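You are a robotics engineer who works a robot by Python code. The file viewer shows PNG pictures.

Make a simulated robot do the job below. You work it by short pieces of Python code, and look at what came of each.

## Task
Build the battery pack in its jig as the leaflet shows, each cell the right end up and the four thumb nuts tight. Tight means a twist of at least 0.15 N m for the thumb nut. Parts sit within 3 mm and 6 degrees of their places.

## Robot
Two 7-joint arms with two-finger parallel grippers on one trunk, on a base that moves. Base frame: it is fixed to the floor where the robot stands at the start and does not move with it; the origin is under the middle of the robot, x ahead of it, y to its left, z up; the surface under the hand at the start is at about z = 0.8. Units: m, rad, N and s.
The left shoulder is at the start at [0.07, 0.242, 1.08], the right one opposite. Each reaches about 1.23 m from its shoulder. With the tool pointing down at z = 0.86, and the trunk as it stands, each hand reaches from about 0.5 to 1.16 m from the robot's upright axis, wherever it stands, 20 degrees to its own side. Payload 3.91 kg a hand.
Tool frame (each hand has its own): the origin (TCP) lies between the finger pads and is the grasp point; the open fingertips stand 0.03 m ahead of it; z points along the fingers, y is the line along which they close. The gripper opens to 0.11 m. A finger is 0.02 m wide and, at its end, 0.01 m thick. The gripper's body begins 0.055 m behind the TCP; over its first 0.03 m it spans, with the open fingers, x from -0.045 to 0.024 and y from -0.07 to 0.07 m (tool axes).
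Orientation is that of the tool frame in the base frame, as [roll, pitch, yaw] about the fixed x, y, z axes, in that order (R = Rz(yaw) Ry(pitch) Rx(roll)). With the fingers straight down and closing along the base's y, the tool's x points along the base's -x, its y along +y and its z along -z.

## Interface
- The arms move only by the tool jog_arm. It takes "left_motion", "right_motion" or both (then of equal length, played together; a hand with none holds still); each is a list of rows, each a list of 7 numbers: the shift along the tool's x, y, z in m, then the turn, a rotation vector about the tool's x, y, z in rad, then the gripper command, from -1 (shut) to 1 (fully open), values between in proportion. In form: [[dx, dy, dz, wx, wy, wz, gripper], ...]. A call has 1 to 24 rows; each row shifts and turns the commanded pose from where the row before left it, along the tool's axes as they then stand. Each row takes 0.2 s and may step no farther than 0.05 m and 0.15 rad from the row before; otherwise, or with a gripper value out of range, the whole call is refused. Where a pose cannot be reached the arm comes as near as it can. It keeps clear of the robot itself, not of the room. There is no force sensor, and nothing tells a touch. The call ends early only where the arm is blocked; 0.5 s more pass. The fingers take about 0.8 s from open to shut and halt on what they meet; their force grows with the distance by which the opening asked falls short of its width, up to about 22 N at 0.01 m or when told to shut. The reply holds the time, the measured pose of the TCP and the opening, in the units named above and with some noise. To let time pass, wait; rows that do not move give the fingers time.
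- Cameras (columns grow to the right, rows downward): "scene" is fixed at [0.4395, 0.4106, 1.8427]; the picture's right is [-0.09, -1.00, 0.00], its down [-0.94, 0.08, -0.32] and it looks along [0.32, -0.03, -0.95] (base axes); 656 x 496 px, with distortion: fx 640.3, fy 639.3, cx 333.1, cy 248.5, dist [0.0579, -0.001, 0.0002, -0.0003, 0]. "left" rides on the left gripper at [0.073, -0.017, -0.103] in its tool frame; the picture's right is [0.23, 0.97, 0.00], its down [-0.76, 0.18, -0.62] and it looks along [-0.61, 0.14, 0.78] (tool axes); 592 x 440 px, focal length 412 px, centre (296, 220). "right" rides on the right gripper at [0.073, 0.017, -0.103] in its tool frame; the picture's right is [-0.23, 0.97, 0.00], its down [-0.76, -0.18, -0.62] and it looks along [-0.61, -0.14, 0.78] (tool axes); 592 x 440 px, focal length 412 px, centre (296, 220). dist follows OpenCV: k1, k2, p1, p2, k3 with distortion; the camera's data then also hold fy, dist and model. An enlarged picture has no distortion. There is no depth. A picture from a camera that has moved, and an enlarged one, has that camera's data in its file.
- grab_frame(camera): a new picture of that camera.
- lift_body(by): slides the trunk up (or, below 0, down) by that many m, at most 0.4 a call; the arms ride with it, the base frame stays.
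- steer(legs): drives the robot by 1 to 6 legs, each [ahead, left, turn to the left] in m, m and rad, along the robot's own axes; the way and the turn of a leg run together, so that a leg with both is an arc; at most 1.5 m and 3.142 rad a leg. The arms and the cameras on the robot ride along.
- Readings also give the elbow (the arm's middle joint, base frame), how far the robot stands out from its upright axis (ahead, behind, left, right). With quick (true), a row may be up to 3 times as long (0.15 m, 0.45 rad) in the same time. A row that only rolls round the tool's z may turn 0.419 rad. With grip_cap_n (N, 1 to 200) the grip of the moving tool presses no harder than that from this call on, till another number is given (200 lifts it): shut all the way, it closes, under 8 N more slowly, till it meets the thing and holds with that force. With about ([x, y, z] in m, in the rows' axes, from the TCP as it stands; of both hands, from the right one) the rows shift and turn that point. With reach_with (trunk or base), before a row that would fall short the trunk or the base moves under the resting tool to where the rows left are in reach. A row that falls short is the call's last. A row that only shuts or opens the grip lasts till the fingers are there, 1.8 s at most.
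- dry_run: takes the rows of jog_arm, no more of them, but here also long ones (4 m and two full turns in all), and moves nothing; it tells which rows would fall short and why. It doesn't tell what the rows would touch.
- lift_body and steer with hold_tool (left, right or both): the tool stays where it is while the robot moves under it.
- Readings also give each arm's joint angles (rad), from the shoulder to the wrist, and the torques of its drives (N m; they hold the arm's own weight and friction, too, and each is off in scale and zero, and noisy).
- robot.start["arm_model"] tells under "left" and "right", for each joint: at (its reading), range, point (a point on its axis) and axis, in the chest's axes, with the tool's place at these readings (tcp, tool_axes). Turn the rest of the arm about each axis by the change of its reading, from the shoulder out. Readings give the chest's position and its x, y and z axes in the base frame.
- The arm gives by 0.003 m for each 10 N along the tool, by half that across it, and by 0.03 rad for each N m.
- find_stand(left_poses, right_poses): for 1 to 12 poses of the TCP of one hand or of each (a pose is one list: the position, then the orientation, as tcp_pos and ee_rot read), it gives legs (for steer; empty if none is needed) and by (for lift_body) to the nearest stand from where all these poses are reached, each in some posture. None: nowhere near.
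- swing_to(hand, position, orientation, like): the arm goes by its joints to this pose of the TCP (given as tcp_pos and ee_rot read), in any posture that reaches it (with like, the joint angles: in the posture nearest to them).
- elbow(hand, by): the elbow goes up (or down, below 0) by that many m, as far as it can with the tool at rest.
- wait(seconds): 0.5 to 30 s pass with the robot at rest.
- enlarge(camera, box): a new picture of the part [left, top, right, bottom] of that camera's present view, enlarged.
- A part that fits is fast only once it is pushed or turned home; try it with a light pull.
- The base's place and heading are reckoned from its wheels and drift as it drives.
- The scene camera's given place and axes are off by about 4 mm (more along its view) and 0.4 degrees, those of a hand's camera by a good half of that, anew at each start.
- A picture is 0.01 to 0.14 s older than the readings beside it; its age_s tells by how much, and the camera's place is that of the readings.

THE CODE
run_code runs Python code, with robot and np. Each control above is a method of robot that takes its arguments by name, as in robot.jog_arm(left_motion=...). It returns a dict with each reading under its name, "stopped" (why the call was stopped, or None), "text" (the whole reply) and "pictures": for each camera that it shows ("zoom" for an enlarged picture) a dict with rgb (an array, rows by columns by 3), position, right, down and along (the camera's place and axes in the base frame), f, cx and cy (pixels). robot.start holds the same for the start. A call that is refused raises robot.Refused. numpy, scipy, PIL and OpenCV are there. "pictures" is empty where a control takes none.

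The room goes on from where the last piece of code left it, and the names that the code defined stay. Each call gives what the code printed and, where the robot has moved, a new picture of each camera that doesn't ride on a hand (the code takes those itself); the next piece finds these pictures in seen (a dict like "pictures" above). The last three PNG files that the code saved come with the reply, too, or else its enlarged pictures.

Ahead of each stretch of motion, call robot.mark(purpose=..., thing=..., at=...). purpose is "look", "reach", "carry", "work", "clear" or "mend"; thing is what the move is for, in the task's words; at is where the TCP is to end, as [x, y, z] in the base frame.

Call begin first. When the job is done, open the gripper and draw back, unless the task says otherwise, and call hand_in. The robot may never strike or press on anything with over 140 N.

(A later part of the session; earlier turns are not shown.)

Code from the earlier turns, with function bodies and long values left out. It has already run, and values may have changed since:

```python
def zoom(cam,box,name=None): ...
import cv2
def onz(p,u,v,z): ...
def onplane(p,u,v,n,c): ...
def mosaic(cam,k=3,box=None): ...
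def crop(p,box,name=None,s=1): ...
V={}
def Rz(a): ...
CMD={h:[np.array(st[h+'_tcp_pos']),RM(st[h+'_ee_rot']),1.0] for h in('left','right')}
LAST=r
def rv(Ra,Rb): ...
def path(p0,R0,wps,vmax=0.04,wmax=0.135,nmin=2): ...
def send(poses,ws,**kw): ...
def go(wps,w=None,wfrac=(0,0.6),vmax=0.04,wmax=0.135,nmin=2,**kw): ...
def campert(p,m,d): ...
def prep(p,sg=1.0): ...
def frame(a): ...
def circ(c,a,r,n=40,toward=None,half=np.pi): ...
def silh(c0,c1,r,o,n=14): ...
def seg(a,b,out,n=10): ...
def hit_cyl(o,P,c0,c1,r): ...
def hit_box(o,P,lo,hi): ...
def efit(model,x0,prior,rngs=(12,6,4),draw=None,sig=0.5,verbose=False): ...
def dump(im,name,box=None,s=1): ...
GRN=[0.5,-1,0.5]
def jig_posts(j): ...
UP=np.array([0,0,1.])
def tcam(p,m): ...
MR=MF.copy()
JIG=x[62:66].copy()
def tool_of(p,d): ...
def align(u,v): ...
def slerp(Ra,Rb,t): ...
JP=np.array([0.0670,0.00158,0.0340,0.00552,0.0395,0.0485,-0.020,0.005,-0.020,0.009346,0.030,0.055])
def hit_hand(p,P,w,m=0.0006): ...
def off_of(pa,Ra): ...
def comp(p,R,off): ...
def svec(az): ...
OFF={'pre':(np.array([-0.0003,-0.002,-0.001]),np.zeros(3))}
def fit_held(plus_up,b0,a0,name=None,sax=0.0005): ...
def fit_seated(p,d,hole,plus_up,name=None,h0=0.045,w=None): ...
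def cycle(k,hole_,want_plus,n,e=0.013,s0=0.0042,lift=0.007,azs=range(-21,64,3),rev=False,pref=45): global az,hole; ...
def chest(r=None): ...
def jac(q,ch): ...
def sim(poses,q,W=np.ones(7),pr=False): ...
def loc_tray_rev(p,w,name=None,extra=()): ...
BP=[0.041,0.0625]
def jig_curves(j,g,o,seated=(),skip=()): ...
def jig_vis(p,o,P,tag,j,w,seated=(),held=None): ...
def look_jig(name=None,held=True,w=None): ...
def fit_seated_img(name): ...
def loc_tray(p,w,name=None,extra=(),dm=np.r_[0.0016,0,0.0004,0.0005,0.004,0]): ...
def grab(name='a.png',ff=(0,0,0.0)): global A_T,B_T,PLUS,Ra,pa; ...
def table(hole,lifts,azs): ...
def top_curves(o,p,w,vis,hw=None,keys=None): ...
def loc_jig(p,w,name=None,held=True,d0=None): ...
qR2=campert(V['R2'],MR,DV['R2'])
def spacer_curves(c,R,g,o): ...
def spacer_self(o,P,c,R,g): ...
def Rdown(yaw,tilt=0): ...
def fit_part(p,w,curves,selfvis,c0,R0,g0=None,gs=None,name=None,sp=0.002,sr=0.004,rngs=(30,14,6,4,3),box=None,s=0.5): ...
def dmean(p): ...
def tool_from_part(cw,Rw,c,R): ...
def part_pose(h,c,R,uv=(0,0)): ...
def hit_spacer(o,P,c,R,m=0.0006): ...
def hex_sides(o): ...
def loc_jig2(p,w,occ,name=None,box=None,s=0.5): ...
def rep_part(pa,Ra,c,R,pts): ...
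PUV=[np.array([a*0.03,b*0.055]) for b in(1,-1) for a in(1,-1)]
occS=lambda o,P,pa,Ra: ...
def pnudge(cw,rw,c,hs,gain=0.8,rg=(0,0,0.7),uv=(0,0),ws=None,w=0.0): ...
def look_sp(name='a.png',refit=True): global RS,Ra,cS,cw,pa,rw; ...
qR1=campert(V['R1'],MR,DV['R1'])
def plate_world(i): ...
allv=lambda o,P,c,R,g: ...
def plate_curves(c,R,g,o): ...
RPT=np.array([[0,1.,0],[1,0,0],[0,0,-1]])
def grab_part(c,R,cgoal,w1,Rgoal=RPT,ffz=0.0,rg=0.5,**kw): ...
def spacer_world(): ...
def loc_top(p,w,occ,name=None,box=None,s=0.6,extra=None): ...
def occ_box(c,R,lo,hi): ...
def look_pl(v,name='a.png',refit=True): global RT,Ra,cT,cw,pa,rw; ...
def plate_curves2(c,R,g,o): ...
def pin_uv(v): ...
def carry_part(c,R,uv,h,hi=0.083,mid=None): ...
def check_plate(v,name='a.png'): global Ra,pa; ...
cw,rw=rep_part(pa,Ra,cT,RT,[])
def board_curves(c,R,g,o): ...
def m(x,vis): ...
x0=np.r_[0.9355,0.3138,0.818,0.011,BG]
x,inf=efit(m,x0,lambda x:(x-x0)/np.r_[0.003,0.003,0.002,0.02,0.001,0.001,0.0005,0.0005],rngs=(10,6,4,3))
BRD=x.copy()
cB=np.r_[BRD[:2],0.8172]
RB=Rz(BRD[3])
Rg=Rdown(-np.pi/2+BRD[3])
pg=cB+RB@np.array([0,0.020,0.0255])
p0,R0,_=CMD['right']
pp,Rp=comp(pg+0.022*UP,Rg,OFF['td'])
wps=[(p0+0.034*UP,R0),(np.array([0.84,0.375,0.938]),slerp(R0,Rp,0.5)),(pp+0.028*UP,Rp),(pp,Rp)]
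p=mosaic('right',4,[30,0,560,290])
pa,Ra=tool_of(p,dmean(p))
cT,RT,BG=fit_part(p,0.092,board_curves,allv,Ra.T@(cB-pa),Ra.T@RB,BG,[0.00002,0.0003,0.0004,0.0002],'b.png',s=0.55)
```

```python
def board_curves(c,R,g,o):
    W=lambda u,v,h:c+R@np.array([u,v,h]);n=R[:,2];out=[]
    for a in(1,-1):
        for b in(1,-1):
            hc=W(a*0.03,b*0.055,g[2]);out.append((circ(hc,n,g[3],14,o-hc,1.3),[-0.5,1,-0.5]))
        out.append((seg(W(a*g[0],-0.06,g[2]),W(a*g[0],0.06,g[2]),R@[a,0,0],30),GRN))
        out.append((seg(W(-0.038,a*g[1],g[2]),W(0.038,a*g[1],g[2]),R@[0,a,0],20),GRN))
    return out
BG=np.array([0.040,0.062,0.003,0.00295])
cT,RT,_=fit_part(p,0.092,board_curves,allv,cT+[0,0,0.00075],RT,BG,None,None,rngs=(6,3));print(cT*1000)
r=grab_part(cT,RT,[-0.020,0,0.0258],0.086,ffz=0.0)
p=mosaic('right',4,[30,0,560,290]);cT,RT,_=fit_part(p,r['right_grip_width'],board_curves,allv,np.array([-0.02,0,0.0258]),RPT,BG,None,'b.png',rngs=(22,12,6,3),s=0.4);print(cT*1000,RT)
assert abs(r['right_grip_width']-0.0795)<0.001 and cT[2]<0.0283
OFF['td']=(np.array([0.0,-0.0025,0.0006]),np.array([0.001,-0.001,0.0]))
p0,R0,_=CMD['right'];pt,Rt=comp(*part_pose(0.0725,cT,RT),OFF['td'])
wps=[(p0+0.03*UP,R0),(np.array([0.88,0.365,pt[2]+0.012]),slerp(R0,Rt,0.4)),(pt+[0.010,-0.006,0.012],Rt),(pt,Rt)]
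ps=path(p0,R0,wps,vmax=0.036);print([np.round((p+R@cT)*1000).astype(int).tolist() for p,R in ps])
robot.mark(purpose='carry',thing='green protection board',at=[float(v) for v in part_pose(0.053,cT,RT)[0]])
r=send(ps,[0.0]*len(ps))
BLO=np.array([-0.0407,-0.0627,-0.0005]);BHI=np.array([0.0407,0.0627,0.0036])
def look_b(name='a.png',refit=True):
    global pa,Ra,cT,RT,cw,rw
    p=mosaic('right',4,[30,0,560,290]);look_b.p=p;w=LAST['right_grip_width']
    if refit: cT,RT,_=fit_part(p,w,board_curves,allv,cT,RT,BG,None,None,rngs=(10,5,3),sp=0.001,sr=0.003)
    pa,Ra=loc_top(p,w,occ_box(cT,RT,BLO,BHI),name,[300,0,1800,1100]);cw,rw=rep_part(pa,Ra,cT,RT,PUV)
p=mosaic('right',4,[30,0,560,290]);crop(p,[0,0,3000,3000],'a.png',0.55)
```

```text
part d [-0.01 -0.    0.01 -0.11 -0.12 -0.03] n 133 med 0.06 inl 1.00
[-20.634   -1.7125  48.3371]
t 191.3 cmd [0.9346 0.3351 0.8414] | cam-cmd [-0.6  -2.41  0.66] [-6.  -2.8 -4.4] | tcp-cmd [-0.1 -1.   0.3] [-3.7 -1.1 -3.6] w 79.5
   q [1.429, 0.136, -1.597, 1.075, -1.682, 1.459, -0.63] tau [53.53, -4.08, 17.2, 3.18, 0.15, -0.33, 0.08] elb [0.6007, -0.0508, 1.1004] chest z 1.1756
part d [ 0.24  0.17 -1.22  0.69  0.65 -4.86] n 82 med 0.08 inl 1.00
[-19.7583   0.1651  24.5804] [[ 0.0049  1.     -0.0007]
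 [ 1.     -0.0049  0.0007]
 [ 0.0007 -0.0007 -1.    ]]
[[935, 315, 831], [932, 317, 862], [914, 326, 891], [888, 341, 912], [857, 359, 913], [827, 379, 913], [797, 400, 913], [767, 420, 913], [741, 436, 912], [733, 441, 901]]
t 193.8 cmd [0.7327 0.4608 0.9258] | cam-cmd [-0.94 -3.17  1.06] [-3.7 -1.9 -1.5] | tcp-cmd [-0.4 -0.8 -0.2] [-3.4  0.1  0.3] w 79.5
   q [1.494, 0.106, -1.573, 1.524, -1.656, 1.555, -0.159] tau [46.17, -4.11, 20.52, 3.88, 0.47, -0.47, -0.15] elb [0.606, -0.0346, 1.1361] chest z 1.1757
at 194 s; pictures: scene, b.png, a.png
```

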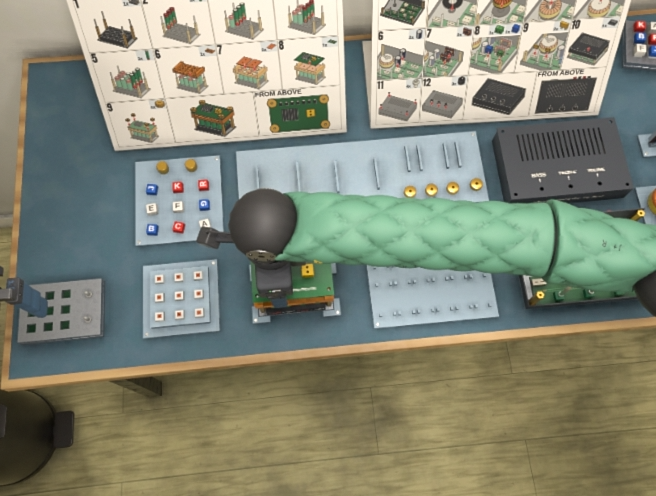

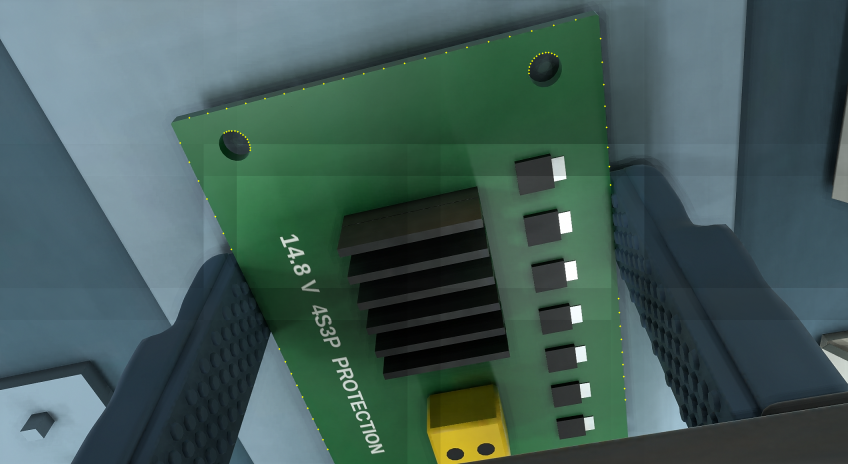

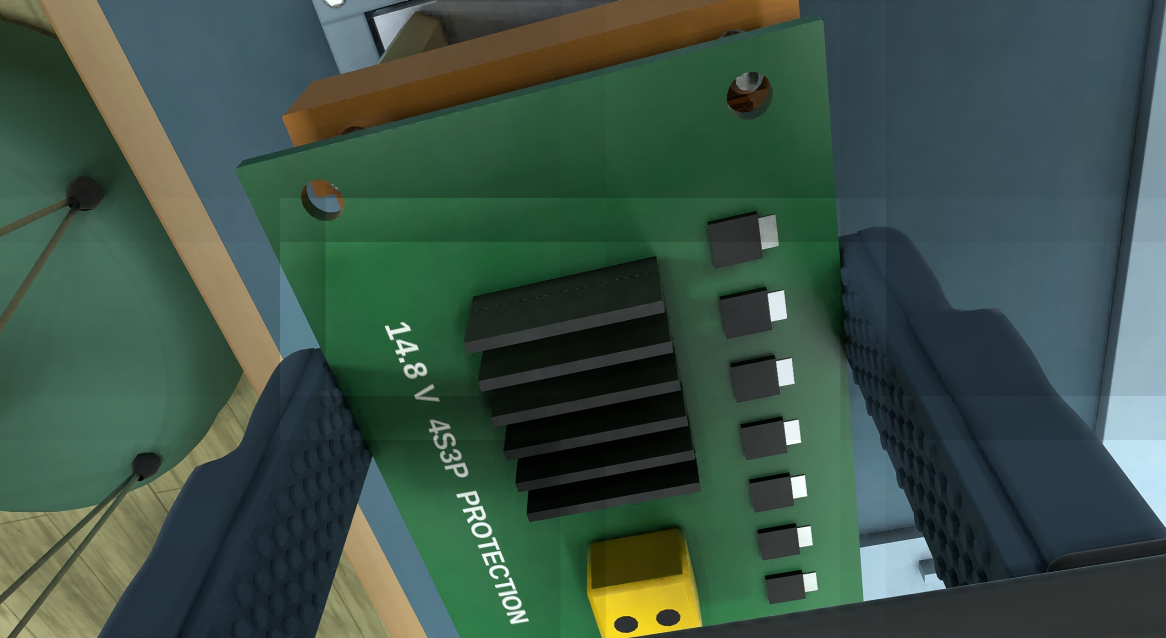

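```python
def occ_board(o,P,pa,Ra):
    bc=pa+Ra@cT;bR=Ra@RT;ol=bR.T@(o-bc);Q=(P-bc)@bR;H=hit_box(ol,Q,BLO,BHI)
    X=[ol[:2]+(Q[:,:2]-ol[:2])*(np.minimum((h-ol[2])/(Q[:,2]-ol[2]),1))[:,None] for h in(0,0.003)];U=np.array(PUV)
    return H&~((np.linalg.norm(X[0][:,None]-U,axis=2)<0.0027)&(np.linalg.norm(X[1][:,None]-U,axis=2)<0.0027)).any(1)
def extra_base(o):
    R=Rz(JIG[3]);W=lambda u,v,h:JIG[:3]+R@np.array([u,v,h]);return [(seg(W(-0.038,BP[1],-0.02),W(0.038,BP[1],-0.02),R@[0,1,0],24),[-1,-1,-1],2)]
def look_b(name='a.png',refit=True):
    global pa,Ra,cT,RT,cw,rw
    p=mosaic('right',4,[30,0,560,290]);look_b.p=p;w=LAST['right_grip_width']
    if refit: cT,RT,_=fit_part(p,w,board_curves,allv,cT,RT,BG,None,None,rngs=(10,5,3),sp=0.001,sr=0.003)
    pa,Ra=loc_top(p,w,occ_board,name,[380,0,1620,500],0.9,extra=extra_base);cw,rw=rep_part(pa,Ra,cT,RT,PUV)
look_b()
```

```text
part d [ 0.02  0.   -0.01  0.21 -0.46  0.07] n 82 med 0.11 inl 1.00
loc top d [-0.17 -0.26 -2.08  4.18  1.66 -0.79] n 29 med 0.07 inl 0.83
part in jig mm [-1.41 -0.48 70.62] rot mrad [-1.   0.9 -2.4] | holes off [(-1.28, -0.55), (-1.28, -0.41), (-1.54, -0.55), (-1.54, -0.41)] | offset [-1.34 -3.   -1.3 ]
at 194 s; pictures: a.png
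```

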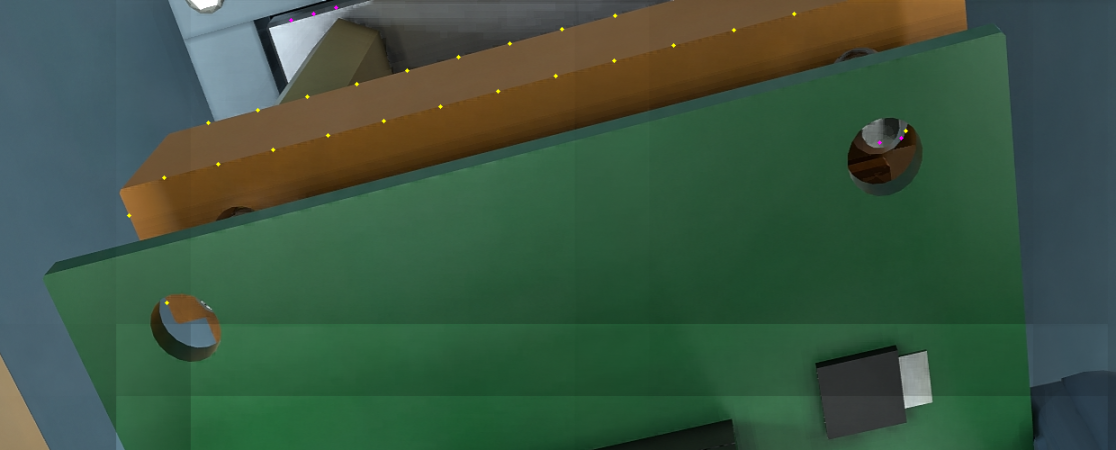

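```python
def loc_board(p,w,name=None):
    dm=dmean(p);c,R=spacer_world();W=lambda u,v,h:c+R@np.array([u,v,h]);Rj=Rz(JIG[3]);WJ=lambda u,v,h:JIG[:3]+Rj@np.array([u,v,h]);o0=campert(p,MR,dm)['position']
    cur=[(seg(W(-0.039,0.062,0.019),W(0.039,0.062,0.019),R@[0,1,0],30),None),(seg(W(-0.039,0.062,0),W(0.039,0.062,0),-UP,30),None)]
    for a in(1,-1):
        cur+=[(seg(W(a*0.04,0.0488,0.019),W(a*0.04,0.0618,0.019),R@[a,0,0],26),[-1,0,1]),(seg(W(a*0.04,0.062,0.001),W(a*0.04,0.062,0.018),R@[a,0,0],14),[-1,0,1])]
    tips=[(circ(pc+JP[0]*UP,UP,JP[1],30),[-1,-1,-1]) for k,pc in jig_posts(JIG).items() if k[1]=='L']
    low=[(cu,None) for cu,k in hex_sides(o0) if k[1]=='L']+[(seg(WJ(-0.038,0.0615,-0.02),WJ(0.038,0.0615,-0.02),Rj@[0,1,0],40),[-1,-1,-1])]
    def m(d,vis):
        q=campert(p,MR,d);o=q['position'];pa,Ra=tool_of(p,d);out=[]
        for L,lo in((cur,0),(tips,0),(low,1)):
            for cu,ch in L:
                v=None
                if vis:
                    v=~occ_board(o,cu[0],pa,Ra)
                    if lo: v&=~hit_spacer(o,cu[0],c,R)
                out.append((p,q,cu,ch,v))
        return out
    d,inf=efit(m,dm,lambda d:(d-dm)/np.r_[[0.0015]*3,[0.0007]*3],rngs=(30,16,8,5),sig=0.8)
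    print('loc board d',np.round(d*1000,2),'n',inf['n'],'med %.2f inl %.2f'%(inf['med'],inf['inl']))
    if name: dump(inf['ims'][0],name,None,0.62)
    return tool_of(p,d)
def look_b(name='a.png',refit=True):
    global pa,Ra,cT,RT,cw,rw
    w=LAST['right_grip_width']
    if refit: cT,RT,_=fit_part(mosaic('right',4,[30,0,560,290]),w,board_curves,allv,cT,RT,BG,None,None,rngs=(10,5,3),sp=0.001,sr=0.003)
    p=mosaic('right',6,[120,0,430,125]);look_b.p=p
    pa,Ra=loc_board(p,w,name);cw,rw=rep_part(pa,Ra,cT,RT,PUV)
look_b(refit=False)
```

```text
loc board d [-0.05 -0.41 -2.16  4.92  2.62 -1.5 ] n 91 med 0.30 inl 0.71
part in jig mm [-1.47 -0.52 70.48] rot mrad [-0.2  1.9 -3.1] | holes off [(-1.3, -0.61), (-1.3, -0.43), (-1.65, -0.61), (-1.65, -0.42)] | offset [-1.37 -3.05 -1.42]
at 194 s; pictures: a.png
```

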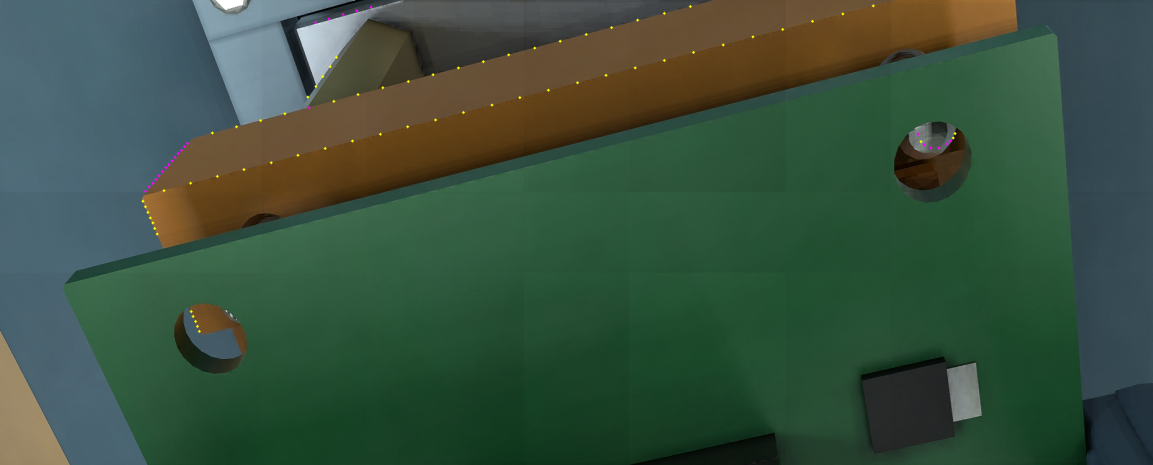

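```python
def edges(p,uv,nr,rng,ch=None,thr=2.0):
    im=prep(p);t=np.arange(-rng-1,rng+1.01,0.5)
    X=(uv[:,None,:]+nr[:,None,:]*t[None,:,None]).astype(np.float32);tg=np.stack([-nr[:,1],nr[:,0]],1).astype(np.float32)
    pr=sum(cv2.remap(im,X[...,0]+k*tg[:,:1],X[...,1]+k*tg[:,1:],cv2.INTER_LINEAR,borderMode=cv2.BORDER_REPLICATE) for k in(-1.5,0,1.5))/3
    g=pr[:,2:]-pr[:,:-2];t=t[1:-1]
    g=np.linalg.norm(g,axis=2) if ch is None else g@np.array(ch,np.float32)
    i=np.argmax(g[:,1:-1]*np.exp(-0.5*(t[1:-1]/(1.2*rng))**2),1)+1;k=np.arange(len(uv))
    for _ in range(3):
        i=np.clip(i+(g[k,i+1]>g[k,i]).astype(int)-((g[k,i-1]>g[k,i])&(g[k,i+1]<=g[k,i])).astype(int),1,len(t)-2)
    a,b,c=g[k,i-1],g[k,i],g[k,i+1];off=t[i]+0.5*np.clip(0.5*(a-c)/np.minimum(a-2*b+c,-1e-6),-1,1)
    H,W=im.shape[:2];e=uv+nr*off[:,None];ins=lambda u:(u[:,0]>3)&(u[:,0]<W-4)&(u[:,1]>3)&(u[:,1]<H-4)
    return e,(b>thr)&(i>1)&(i<len(t)-2)&ins(uv)&ins(e)
pa,Ra=loc_board(look_b.p,0.0795,'a.png');cw,rw=rep_part(pa,Ra,cT,RT,PUV)
```

```text
loc board d [ 0.65  0.01 -0.42  4.61  2.72 -1.42] n 98 med 0.73 inl 0.70
part in jig mm [-0.78 -0.15 72.26] rot mrad [-0.5  2.  -3. ] | holes off [(-0.61, -0.24), (-0.61, -0.06), (-0.95, -0.24), (-0.94, -0.06)] | offset [-0.68 -2.67  0.35]
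at 194 s; pictures: a.png
```

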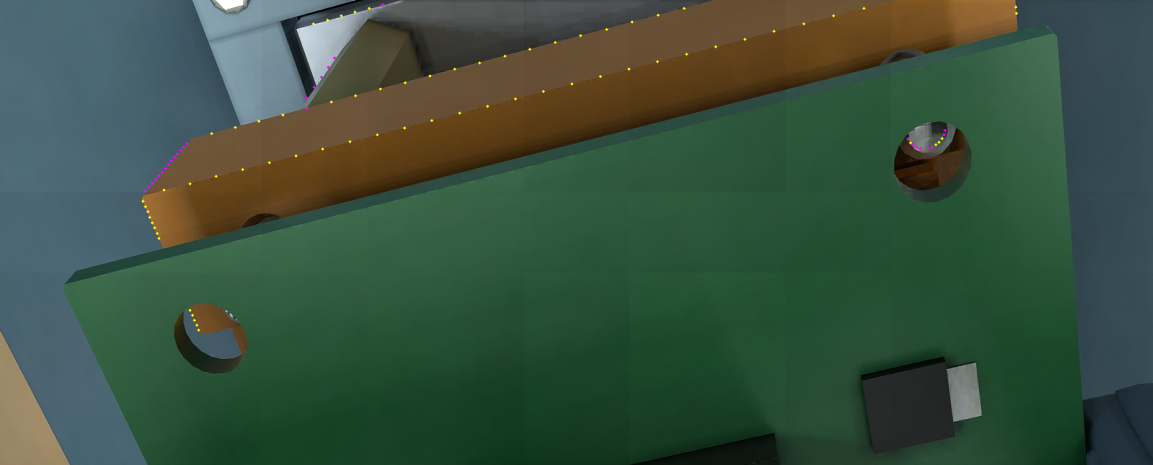

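```python
r=pnudge(cw,rw,cT,[0.0702,0.0683],gain=0.85,rg=(0,0,0));look_b(refit=False)
```

```text
t 194.4 cmd [0.7333 0.4609 0.9218] | cam-cmd [ 0.48 -1.73  0.42] [-4.8 -0.7 -1.4] | tcp-cmd [-0.5 -0.9 -1. ] [-3.4  0.1  0.3] w 79.5
   q [1.491, 0.103, -1.576, 1.518, -1.66, 1.55, -0.162] tau [46.2, -4.06, 19.64, 3.91, 0.15, -0.54, -0.16] elb [0.6105, -0.0325, 1.1333] chest z 1.1757
loc board d [-0.46 -1.41 -0.77  4.79  2.54 -1.91] n 130 med 0.59 inl 0.68
part in jig mm [ 0.15  0.   67.31] rot mrad [-1.5  3.1 -3.3] | holes off [(0.34, -0.1), (0.34, 0.1), (-0.03, -0.1), (-0.03, 0.1)] | offset [-0.37 -2.62 -0.66]
at 194 s; pictures: scene, a.png
```

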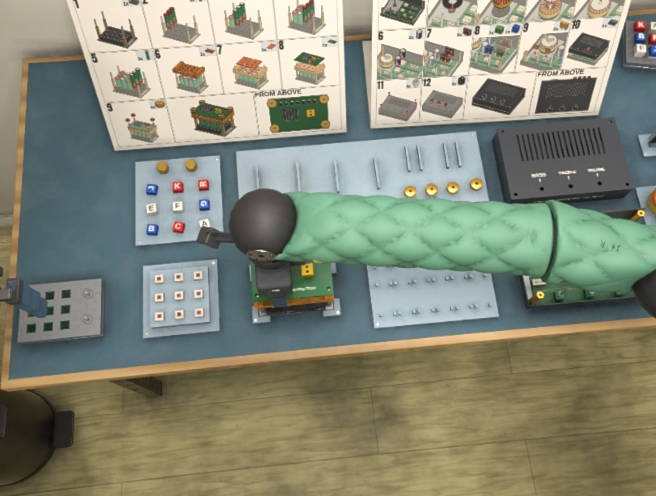

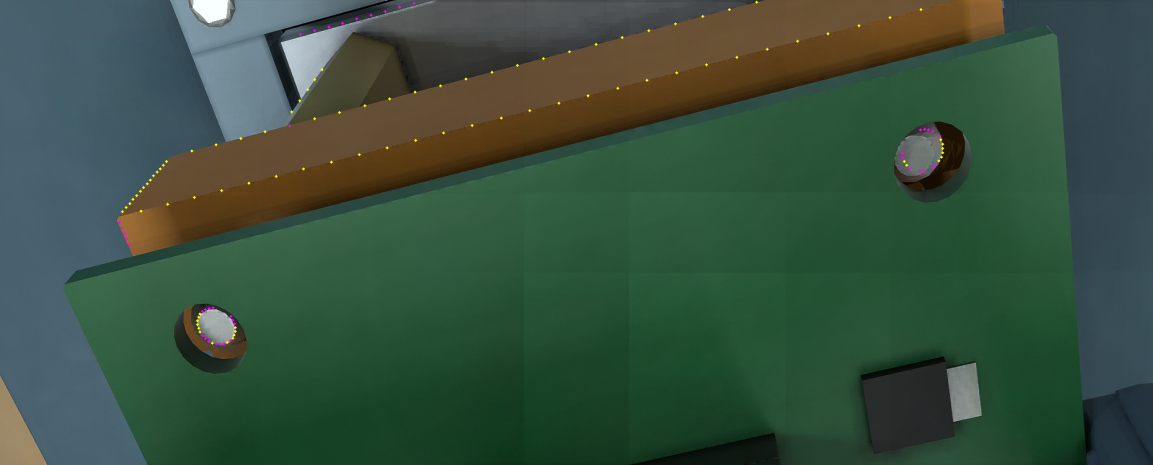

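```python
r=pnudge(cw,rw,cT,[0.0655,0.062],gain=0.0,rg=(0,0,0));look_b(refit=True)
```

```text
t 195.2 cmd [0.7333 0.4609 0.9165] | cam-cmd [ 0.09 -2.04  0.8 ] [-4.8 -2.1 -0.5] | tcp-cmd [-0.2 -1.5 -0.6] [-3.4  0.1  0.3] w 79.5
   q [1.485, 0.105, -1.581, 1.518, -1.665, 1.545, -0.162] tau [45.54, -5.19, 20.3, 2.8, 0.22, -0.5, 0.17] elb [0.6051, -0.0317, 1.1308] chest z 1.1757
part d [ 0.   -0.01 -0.01 -0.42  0.05 -0.07] n 82 med 0.07 inl 1.00
loc board d [ 0.11 -0.49 -0.27 -1.42  2.62 -0.96] n 140 med 0.77 inl 0.64
part in jig mm [ 0.45 -0.19 63.48] rot mrad [-7.6  1.4 -1.4] | holes off [(0.52, -0.23), (0.52, -0.15), (0.37, -0.23), (0.37, -0.14)] | offset [-0.14 -2.66  0.69]
at 195 s; pictures: scene, a.png
```

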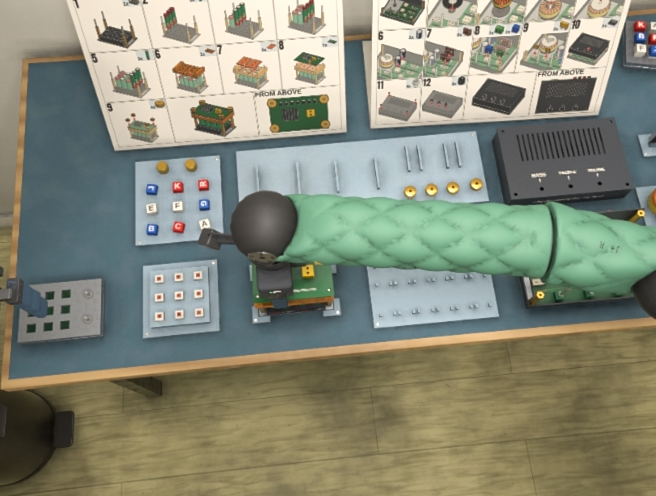

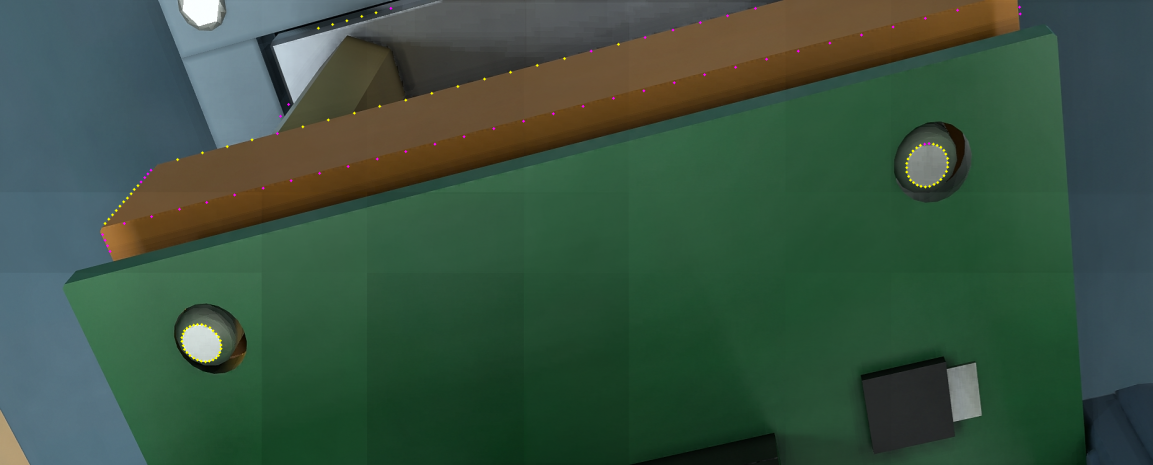

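```python
zoom('scene',[245,240,355,325],'b.png')
r=pnudge(cw,rw,cT,[0.059,0.055,0.0532],gain=0.5,rg=(0,0,0));look_b(refit=True)
```

```text
t 196.2 cmd [0.7331 0.461  0.9063] | cam-cmd [ 0.06 -2.4   0.92] [-3.6 -0.8 -0.7] | tcp-cmd [-0.9 -2.3  1.5] [-3.3 -1.9  0.3] w 79.5
   q [1.477, 0.103, -1.588, 1.517, -1.674, 1.538, -0.162] tau [44.8, -2.78, 20.67, 3.38, 0.24, -0.88, 0.02] elb [0.6052, -0.0303, 1.1229] chest z 1.1757
part d [-0.01  0.    0.03  0.47  1.05  0.05] n 82 med 0.11 inl 1.00
loc board d [-0.42 -0.34  0.15  3.25  0.86  0.01] n 107 med 0.47 inl 0.70
part in jig mm [-0.04  0.29 53.21] rot mrad [-0.7  1.3 -0.8] | holes off [(0.0, 0.27), (0.0, 0.32), (-0.08, 0.27), (-0.08, 0.32)] | offset [-0.44 -2.41  0.85]
at 196 s; pictures: scene, b.png, a.png
```

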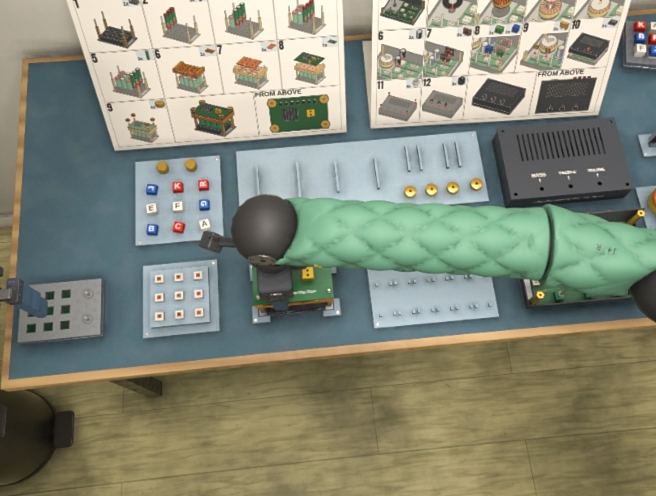

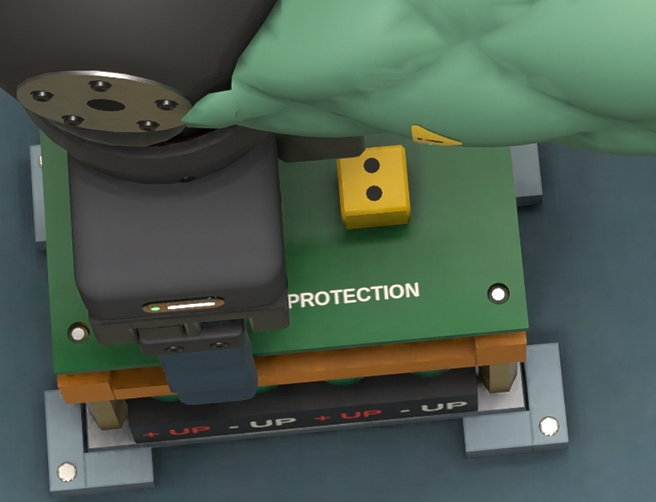

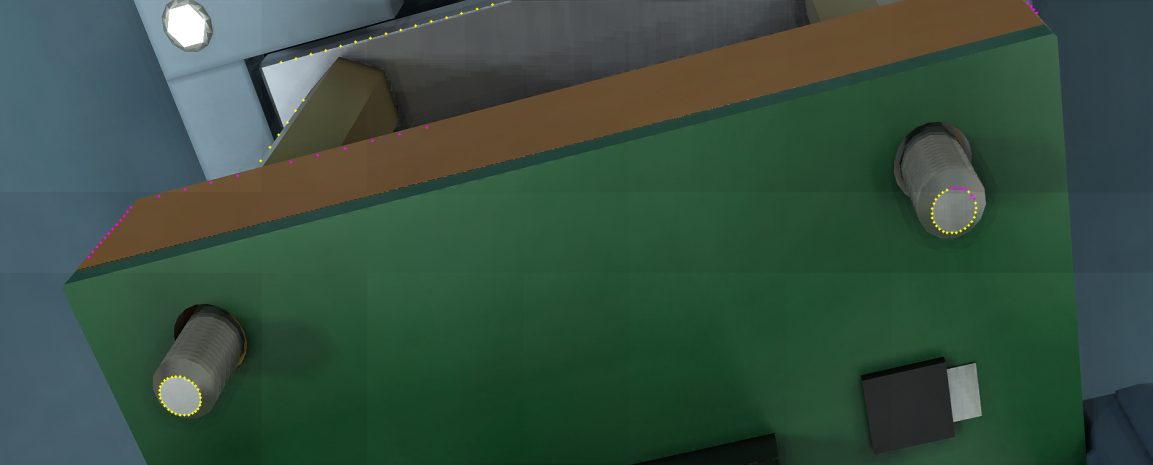

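```python
qB=tcam(V['B1'],MR);cB1=np.array([-0.020634,-0.0017125,0.0483371]);RB1=np.array([[-0.0042,1,0.0004],[1,0.0042,0.001],[0.001,0.0004,-1]])
qB['position']=RB1.T@(qB['position']-cB1)
for k in('right','down','along'): qB[k]=RB1.T@qB[k]
f=lambda u,v:((u+0.5)/0.55-0.5,(v+0.5)/0.55-0.5)
for nm,b,t in[('sink near left',(481,239),(473,274)),('sink far left',(640,204),(646,238)),('plug near left',(581,467),(580,503)),('plug far left',(664,456),(672,492))]:
    Bp=onz(qB,*f(*b),0.003);T=onplane(qB,*f(*t),[0,1,0],Bp[1]);print(nm,Bp*1000,T*1000)
print('plug right top',onz(qB,*f(597,571),0.015)*1000,onz(qB,*f(681,558),0.015)*1000,'chip',onz(qB,*f(686,172),0.005)*1000,onz(qB,*f(743,166),0.004)*1000,onz(qB,*f(744,529),0.005)*1000)
crop(V['P3'],[200,440,620,620],'a.png',3);crop(V['PL1'],[120,440,460,760],'b.png',2.5)
```

```text
sink near left [-13.779  35.736   3.   ] [-13.8013  35.736   16.6098]
sink far left [14.016 35.691  3.   ] [14.3241 35.691  17.034 ]
plug near left [ -8.2426 -16.1808   3.    ] [ -8.3709 -16.1808  14.5486]
plug far left [  8.8911 -17.1957   3.    ] [  9.671  -17.1957  14.8565]
plug right top [ -9.027  -34.4978  15.    ] [  8.5803 -34.7183  15.    ] chip [22.3169 40.0331  5.    ] [31.4956 38.5625  4.    ] [ 22.3847 -38.7805   5.    ]
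at 196 s; pictures: a.png, b.png
```

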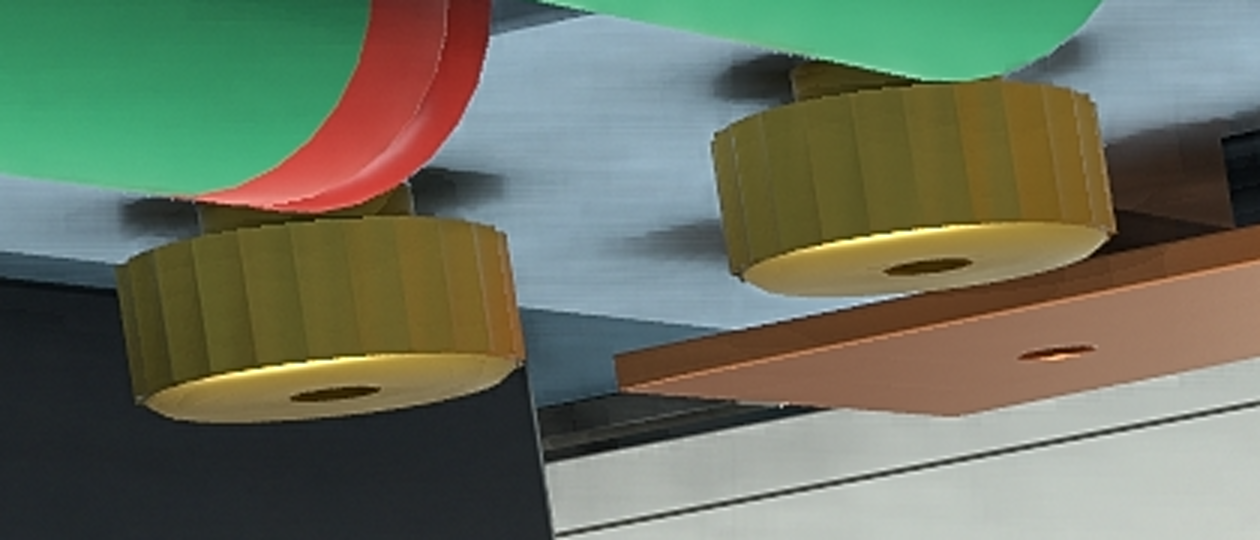

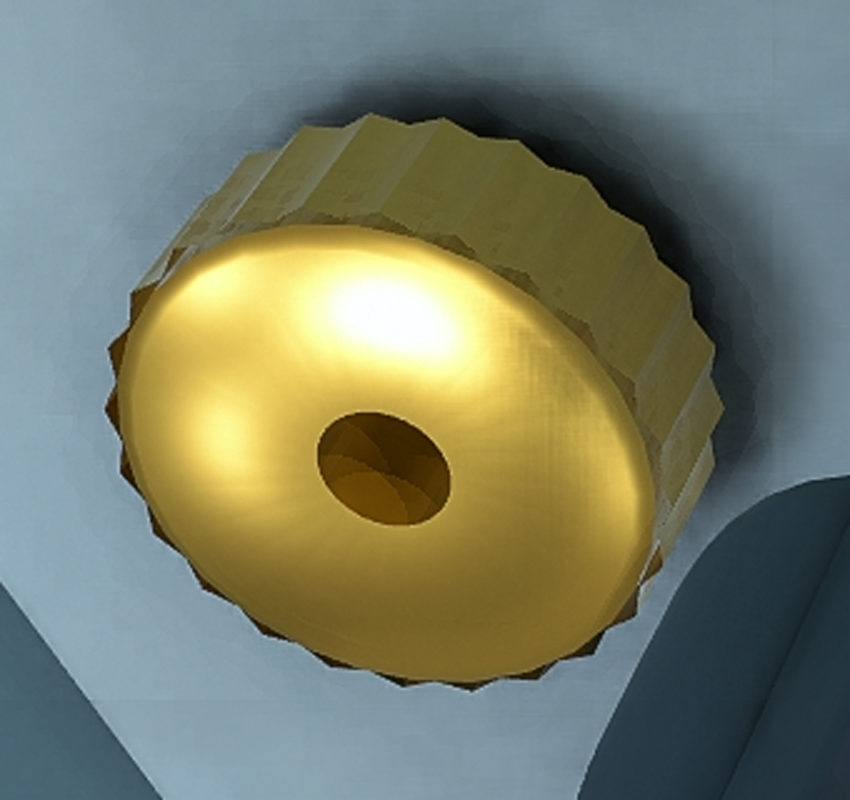

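```python
p0,R0,_=CMD['right']
robot.mark(purpose='clear',thing='green protection board',at=[float(v) for v in p0+0.04*UP])
r=send([(p0,R0),(p0+0.010*UP,R0),(p0+0.032*UP,R0),(p0+0.04*UP,R0)],[0.088]*4)
p=mosaic('right',4,[30,0,560,290]);V['B3']=p
def board_curves2(c,R,g,o): return [x for x in board_curves(c,R,g,o) if len(x[0][0])!=14]
c_,R_,_=fit_part(p,0.088,board_curves2,allv,cT+[0,0,0.04],RT,BG,None,None,rngs=(24,12,5,3))
def post_curves(c,R,g,o):
    out=[]
    for u in PUV:
        b=c+R@np.r_[u,0];n=R[:,2];out+=[(circ(b+0.067*n,n,JP[1],20),[-1,-1,-1]),(silh(b+0.058*n,b+0.065*n,g[0],o,6),None)]
    return out
cj,Rj_,g_=fit_part(p,0.088,post_curves,allv,c_-0.053*R_[:,2],R_,[0.0025],[0.0003],'a.png',sp=0.001,sr=0.0015,rngs=(12,6,3),s=0.55)
print('board in jig',Rj_.T@(c_-cj)*1000,rv(Rj_.T@R_,np.eye(3))*1000)
```

```text
t 198.1 cmd [0.7331 0.461  0.9463] | cam-cmd [ 1.57 -1.41  1.18] [-2.9 -0.1 -2.4] | tcp-cmd [ 0.3 -2.2 -0.4] [-3.4  0.1  0.3] w 87.8
   q [1.513, 0.105, -1.559, 1.522, -1.639, 1.573, -0.161] tau [47.31, -3.5, 18.31, 2.92, 0.16, -0.5, -0.14] elb [0.6071, -0.033, 1.145] chest z 1.1757
part d [ 0.5  -0.4  -1.71 -2.45 -4.36  0.01] n 90 med 0.21 inl 0.99
part d [-0.59 -0.03  0.35  1.51  5.49 -1.32] n 120 med 0.11 inl 0.97
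 geom [2.45]
board in jig [-0.0438  0.8865 53.3456] [-5.496  -1.4772 -1.3142]
at 198 s; pictures: scene, a.png
```

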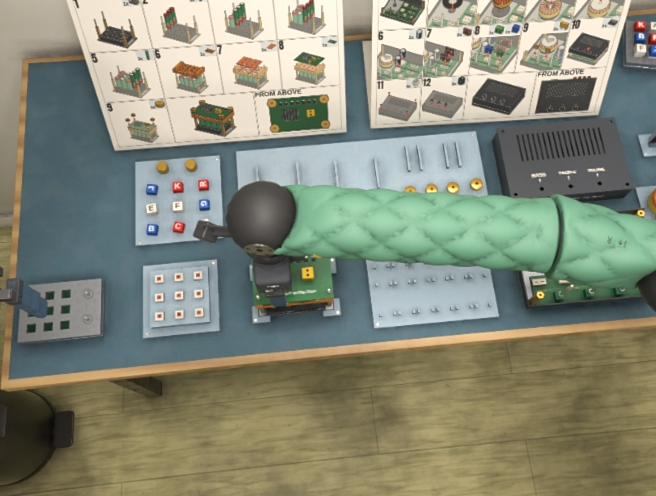

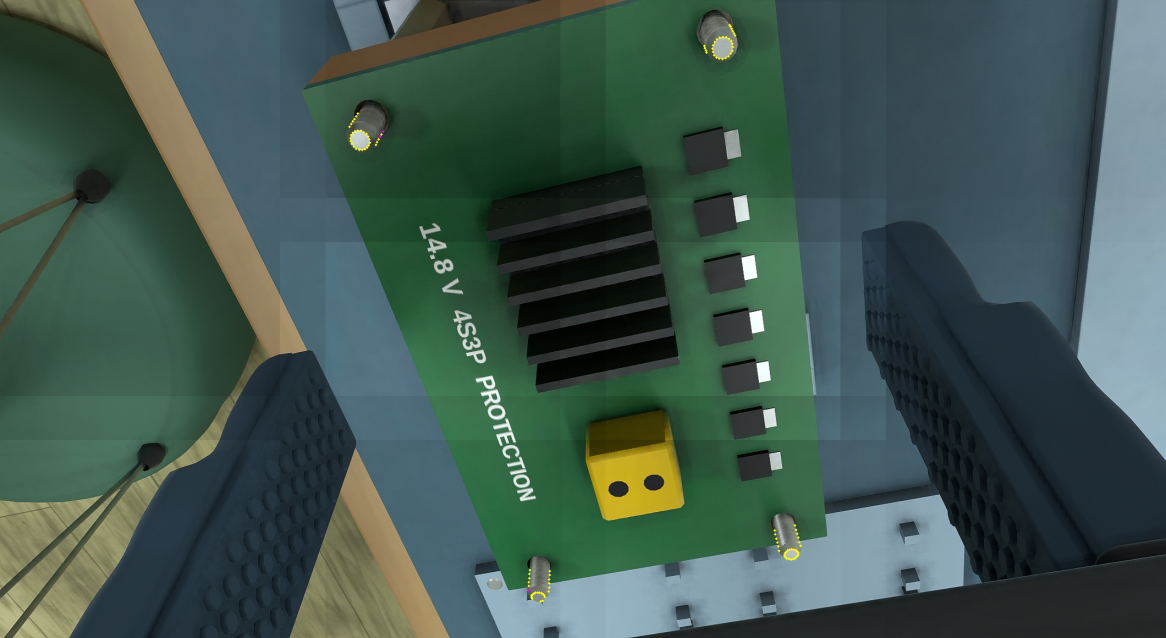

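```python
def top_model(c,R,g,o):
    """jig frame at c,R; g: board offset u, v, yaw"""
    out=post_curves(c,R,[0.00245],o);cb=c+R@np.array([g[0],g[1],0.053]);Rb=R@Rz(g[2]);n=R[:,2]
    out+=board_curves2(cb,Rb,BG,o)
    for u in PUV:
        hc=cb+Rb@np.r_[u,0.003];out.append((circ(hc,n,BG[3],12,o-hc,1.0),[-0.5,1,-0.5]))
    return out
def top_self(o,P,c,R,g):
    ol=R.T@(o-c);Q=(P-c)@R;v=~hit_box(ol,Q,[-0.0148,0.003,0.056],[0.0148,0.0365,0.0706])&~hit_box(ol,Q,[-0.0098,-0.0355,0.056],[0.0098,-0.0158,0.0686])
    for i,u in enumerate(PUV):
        if i in NUTS_ON: v&=~hit_cyl(ol,Q,np.r_[u,0.056],np.r_[u,NUTS_ON[i]+0.001],0.012)
        else: v&=~(hit_cyl(ol,Q,np.r_[u,0.057],np.r_[u,0.067],0.0029)&(Q[:,2]<0.057))
    return v
NUTS_ON={}
cj,Rj_,BJ=fit_part(p,0.088,top_model,top_self,cj,Rj_,[0,0.0003,0],[0.001,0.001,0.005],'a.png',sp=0.001,sr=0.003,rngs=(8,5,3),s=0.55)
pa,Ra=tool_from_part(JIG[:3],Rz(JIG[3]),cj,Rj_);print(off_of(pa,Ra))
```

```text
part d [ 0.03 -0.04 -0.11  0.86 -0.01  0.02] n 259 med 0.18 inl 0.99
 geom [-0.05  0.31 -1.39]
(array([-0.0001, -0.0022, -0.0008]), array([-0.0008, -0.0012, -0.0012]))
at 198 s; pictures: a.png
```

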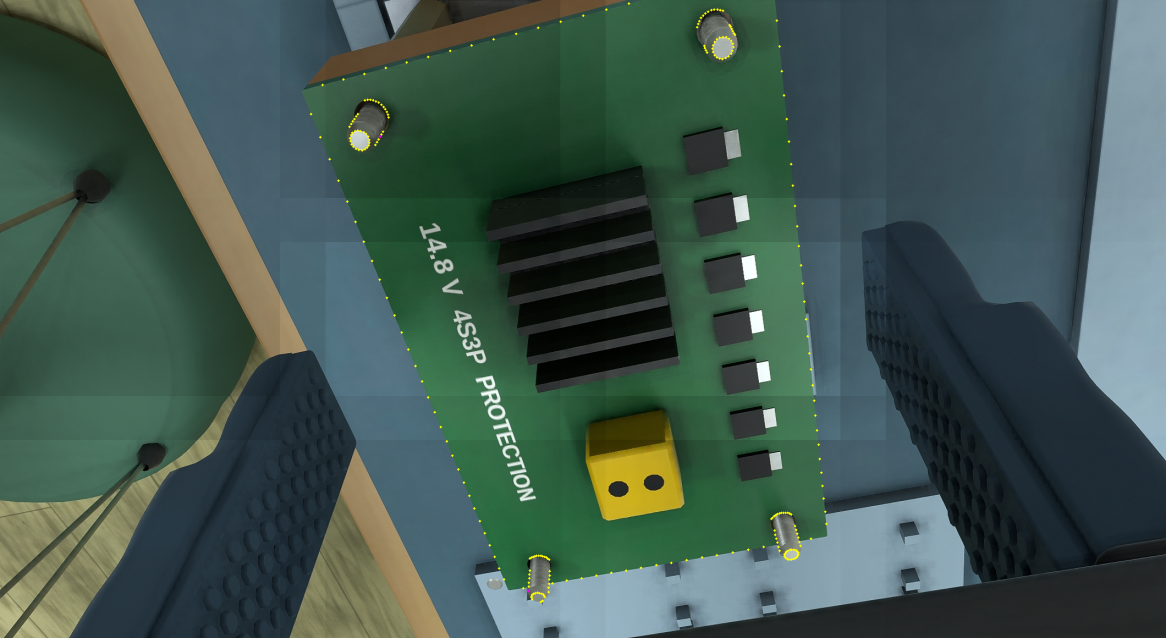

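```python
NUT={1:np.array([0.8930,0.2234,0.8195]),2:np.array([0.8935,0.1853,0.8195]),3:np.array([0.8943,0.1470,0.8195]),4:np.array([0.8975,0.1047,0.8195])}
NG=np.array([0.0025,0.0103])
def nut_curves(c,R,g,o):
    """c: centre of the top face"""
    n=R[:,2];return [(circ(c,n,g[0],24),[1,1,0]),(circ(c-0.0006*n,n,g[1],30,c-o,1.45),[-1,-1,0])]
OFF['td']=(np.array([-0.0002,-0.002,0.0008]),np.array([0.0,-0.001,-0.001]))
Rg=Rdown(np.radians(25));pg=NUT[1]+0.0218*UP
robot.mark(purpose='reach',thing='first thumb nut',at=[float(v) for v in pg])
p0,R0,_=CMD['right'];pp,Rp=comp(pg+0.02*UP,Rg,OFF['td'])
wps=[(np.array([0.82,0.33,0.94]),slerp(R0,Rp,0.52)),(pp+0.028*UP,slerp(R0,Rp,0.97)),(pp,Rp)]
ps=path(p0,R0,wps);print(len(ps),sim(ps,LAST['right_joint angles'])[-1])
r=go(wps,w=0.029,wfrac=(0.1,0.5))
Zn=zoom('right',[235,90,345,172],'a.png');V['N1']=mosaic('right',4,[30,0,560,290]);crop(V['N1'],[0,0,3000,3000],'b.png',0.45)
```

```text
17 (array([ 1.4578,  0.3714, -1.6188,  1.3536, -1.6534,  1.4606, -2.5927]), array([ 0.5819, -0.1722,  1.1169]), array([0.8862, 0.2209, 1.0586]))
t 201.9 cmd [0.8932 0.2254 0.8605] | cam-cmd [-0.24 -2.04  1.3 ] [ 1.  -6.2  0.5] | tcp-cmd [-0.7 -2.5  0.7] [ 1.2 -4.9 -0.7] w 28.7
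   q [1.461, 0.375, -1.618, 1.365, -1.663, 1.452, -2.585] tau [50.25, -2.5, 20.28, 3.05, 0.53, -0.32, -0.15] elb [0.5793, -0.1752, 1.1181] chest z 1.1758
at 202 s; pictures: scene, a.png, b.png
```

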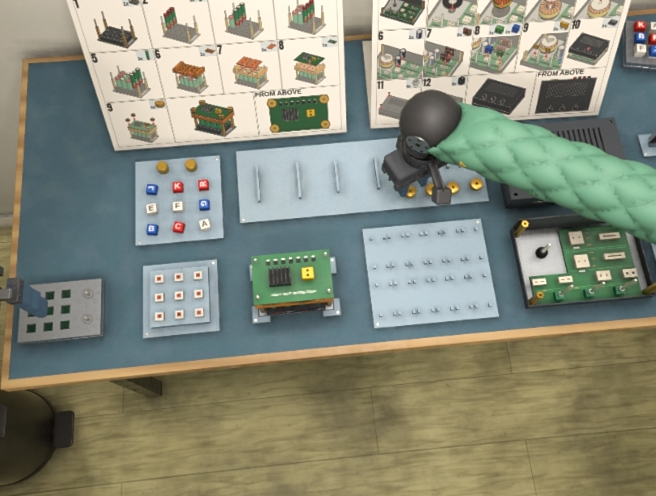

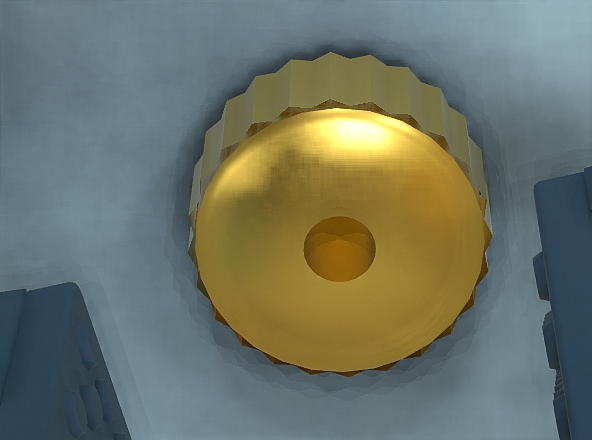

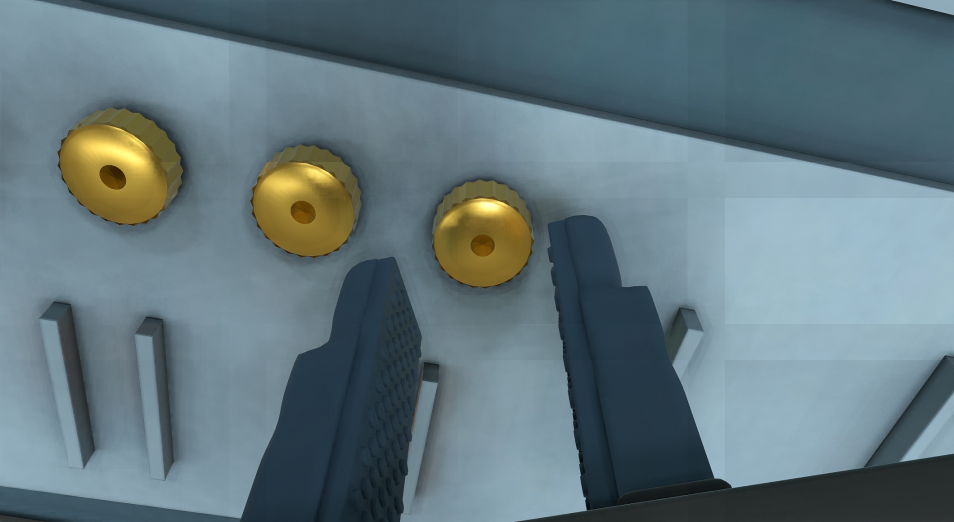

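```python
pa,Ra=tool_of(Zn,dmean(Zn));c0=Ra.T@(NUT[1]-pa);qn=tcam(Zn,MR);n0=Ra.T@UP;print(c0*1000)
c0=onplane(qn,340,248,n0,c0@n0)
for nm,uv,dz in[('rim L',(195,250),0.0005),('rim R',(484,235),0.0005),('rim far',(345,371),0.0005),('tooth R',(492,235),0.001),('tooth top near',(331,99),0.001),('hole L',(304,250),0),('hole R',(376,246),0)]:
    X=onplane(qn,*uv,n0,c0@n0-dz);print(nm,np.linalg.norm(np.cross(X-c0,n0))*1000)
def star(c,n,r1,r0,ph,N=24):
    _,e1,e2=frame(n);t=ph+np.arange(2*N+1)*np.pi/N;r=np.where(np.arange(2*N+1)%2==0,r1,r0);Vx=c+(np.cos(t)*r)[:,None]*e1+(np.sin(t)*r)[:,None]*e2
    P=np.vstack([0.65*Vx[:-1]+0.35*Vx[1:],0.35*Vx[:-1]+0.65*Vx[1:]]);T=np.tile(np.diff(Vx,axis=0),(2,1));T/=np.linalg.norm(T,axis=1)[:,None];O=P-c;O/=np.linalg.norm(O,axis=1)[:,None];return P,T,O
best=None
for ph in np.arange(4)*np.pi/48:
    def m(x,vis):
        c=c0+x[:3];o=qn['position'];v=o-c;v-=n0*(v@n0);v/=np.linalg.norm(v);top=star(c-x[6]*n0,n0,0.011,x[4],x[3]);bot=star(c-x[7]*n0,n0,0.011,x[4],x[3])
        return [(Zn,qn,circ(c,n0,x[8],24),[1,1,0],None),(Zn,qn,circ(c-x[9]*n0,n0,x[5],40),[-1,-1,0],None),(Zn,qn,top,[-1,0,1],top[2]@v<-0.15),(Zn,qn,bot,[-1,0,1],bot[2]@v>0.45)]
    x0=np.r_[0,0,0,ph,0.0103,0.0104,0.001,0.009,0.0026,0.0005]
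    x,inf=efit(m,x0,lambda x:(x-x0)/np.r_[[0.003]*3,0.1,[0.001]*6],rngs=(12,6,4));print(np.round(x*1000,2),inf['n'],round(inf['med'],2),round(inf['inl'],2))
    if best is None or inf['med']<best[1]['med']: best=(x,inf)
dump(best[1]['ims'][0],'a.png',[150,20,530,410],2);print((c0+best[0][:3])*1000)
```

```text
[-0.4371 -0.2695 42.2318]
rim L 10.509345359784298
rim R 10.402567471443229
rim far 10.44646111887719
tooth R 11.00030152351764
tooth top near 10.886359887503215
hole L 2.6023980371281765
hole R 2.5987754679950754
[  0.15  -0.02  -0.42 234.63  11.11  10.4    0.87   9.09   2.59   0.6 ] 140 0.14 0.85
[ 0.46  0.05 -1.06 94.34 10.47 10.35  0.85  9.05  2.58  0.59] 140 0.09 0.99
[ 0.45  0.05 -1.04 94.21 10.46 10.35  0.84  9.06  2.58  0.6 ] 140 0.1 0.99
[ -2.99  -0.75   5.89 241.68  11.52  10.85   0.88   9.51   2.71   0.62] 140 0.1 0.99
[ 1.8478  0.6736 41.1725]
at 202 s; pictures: a.png
```

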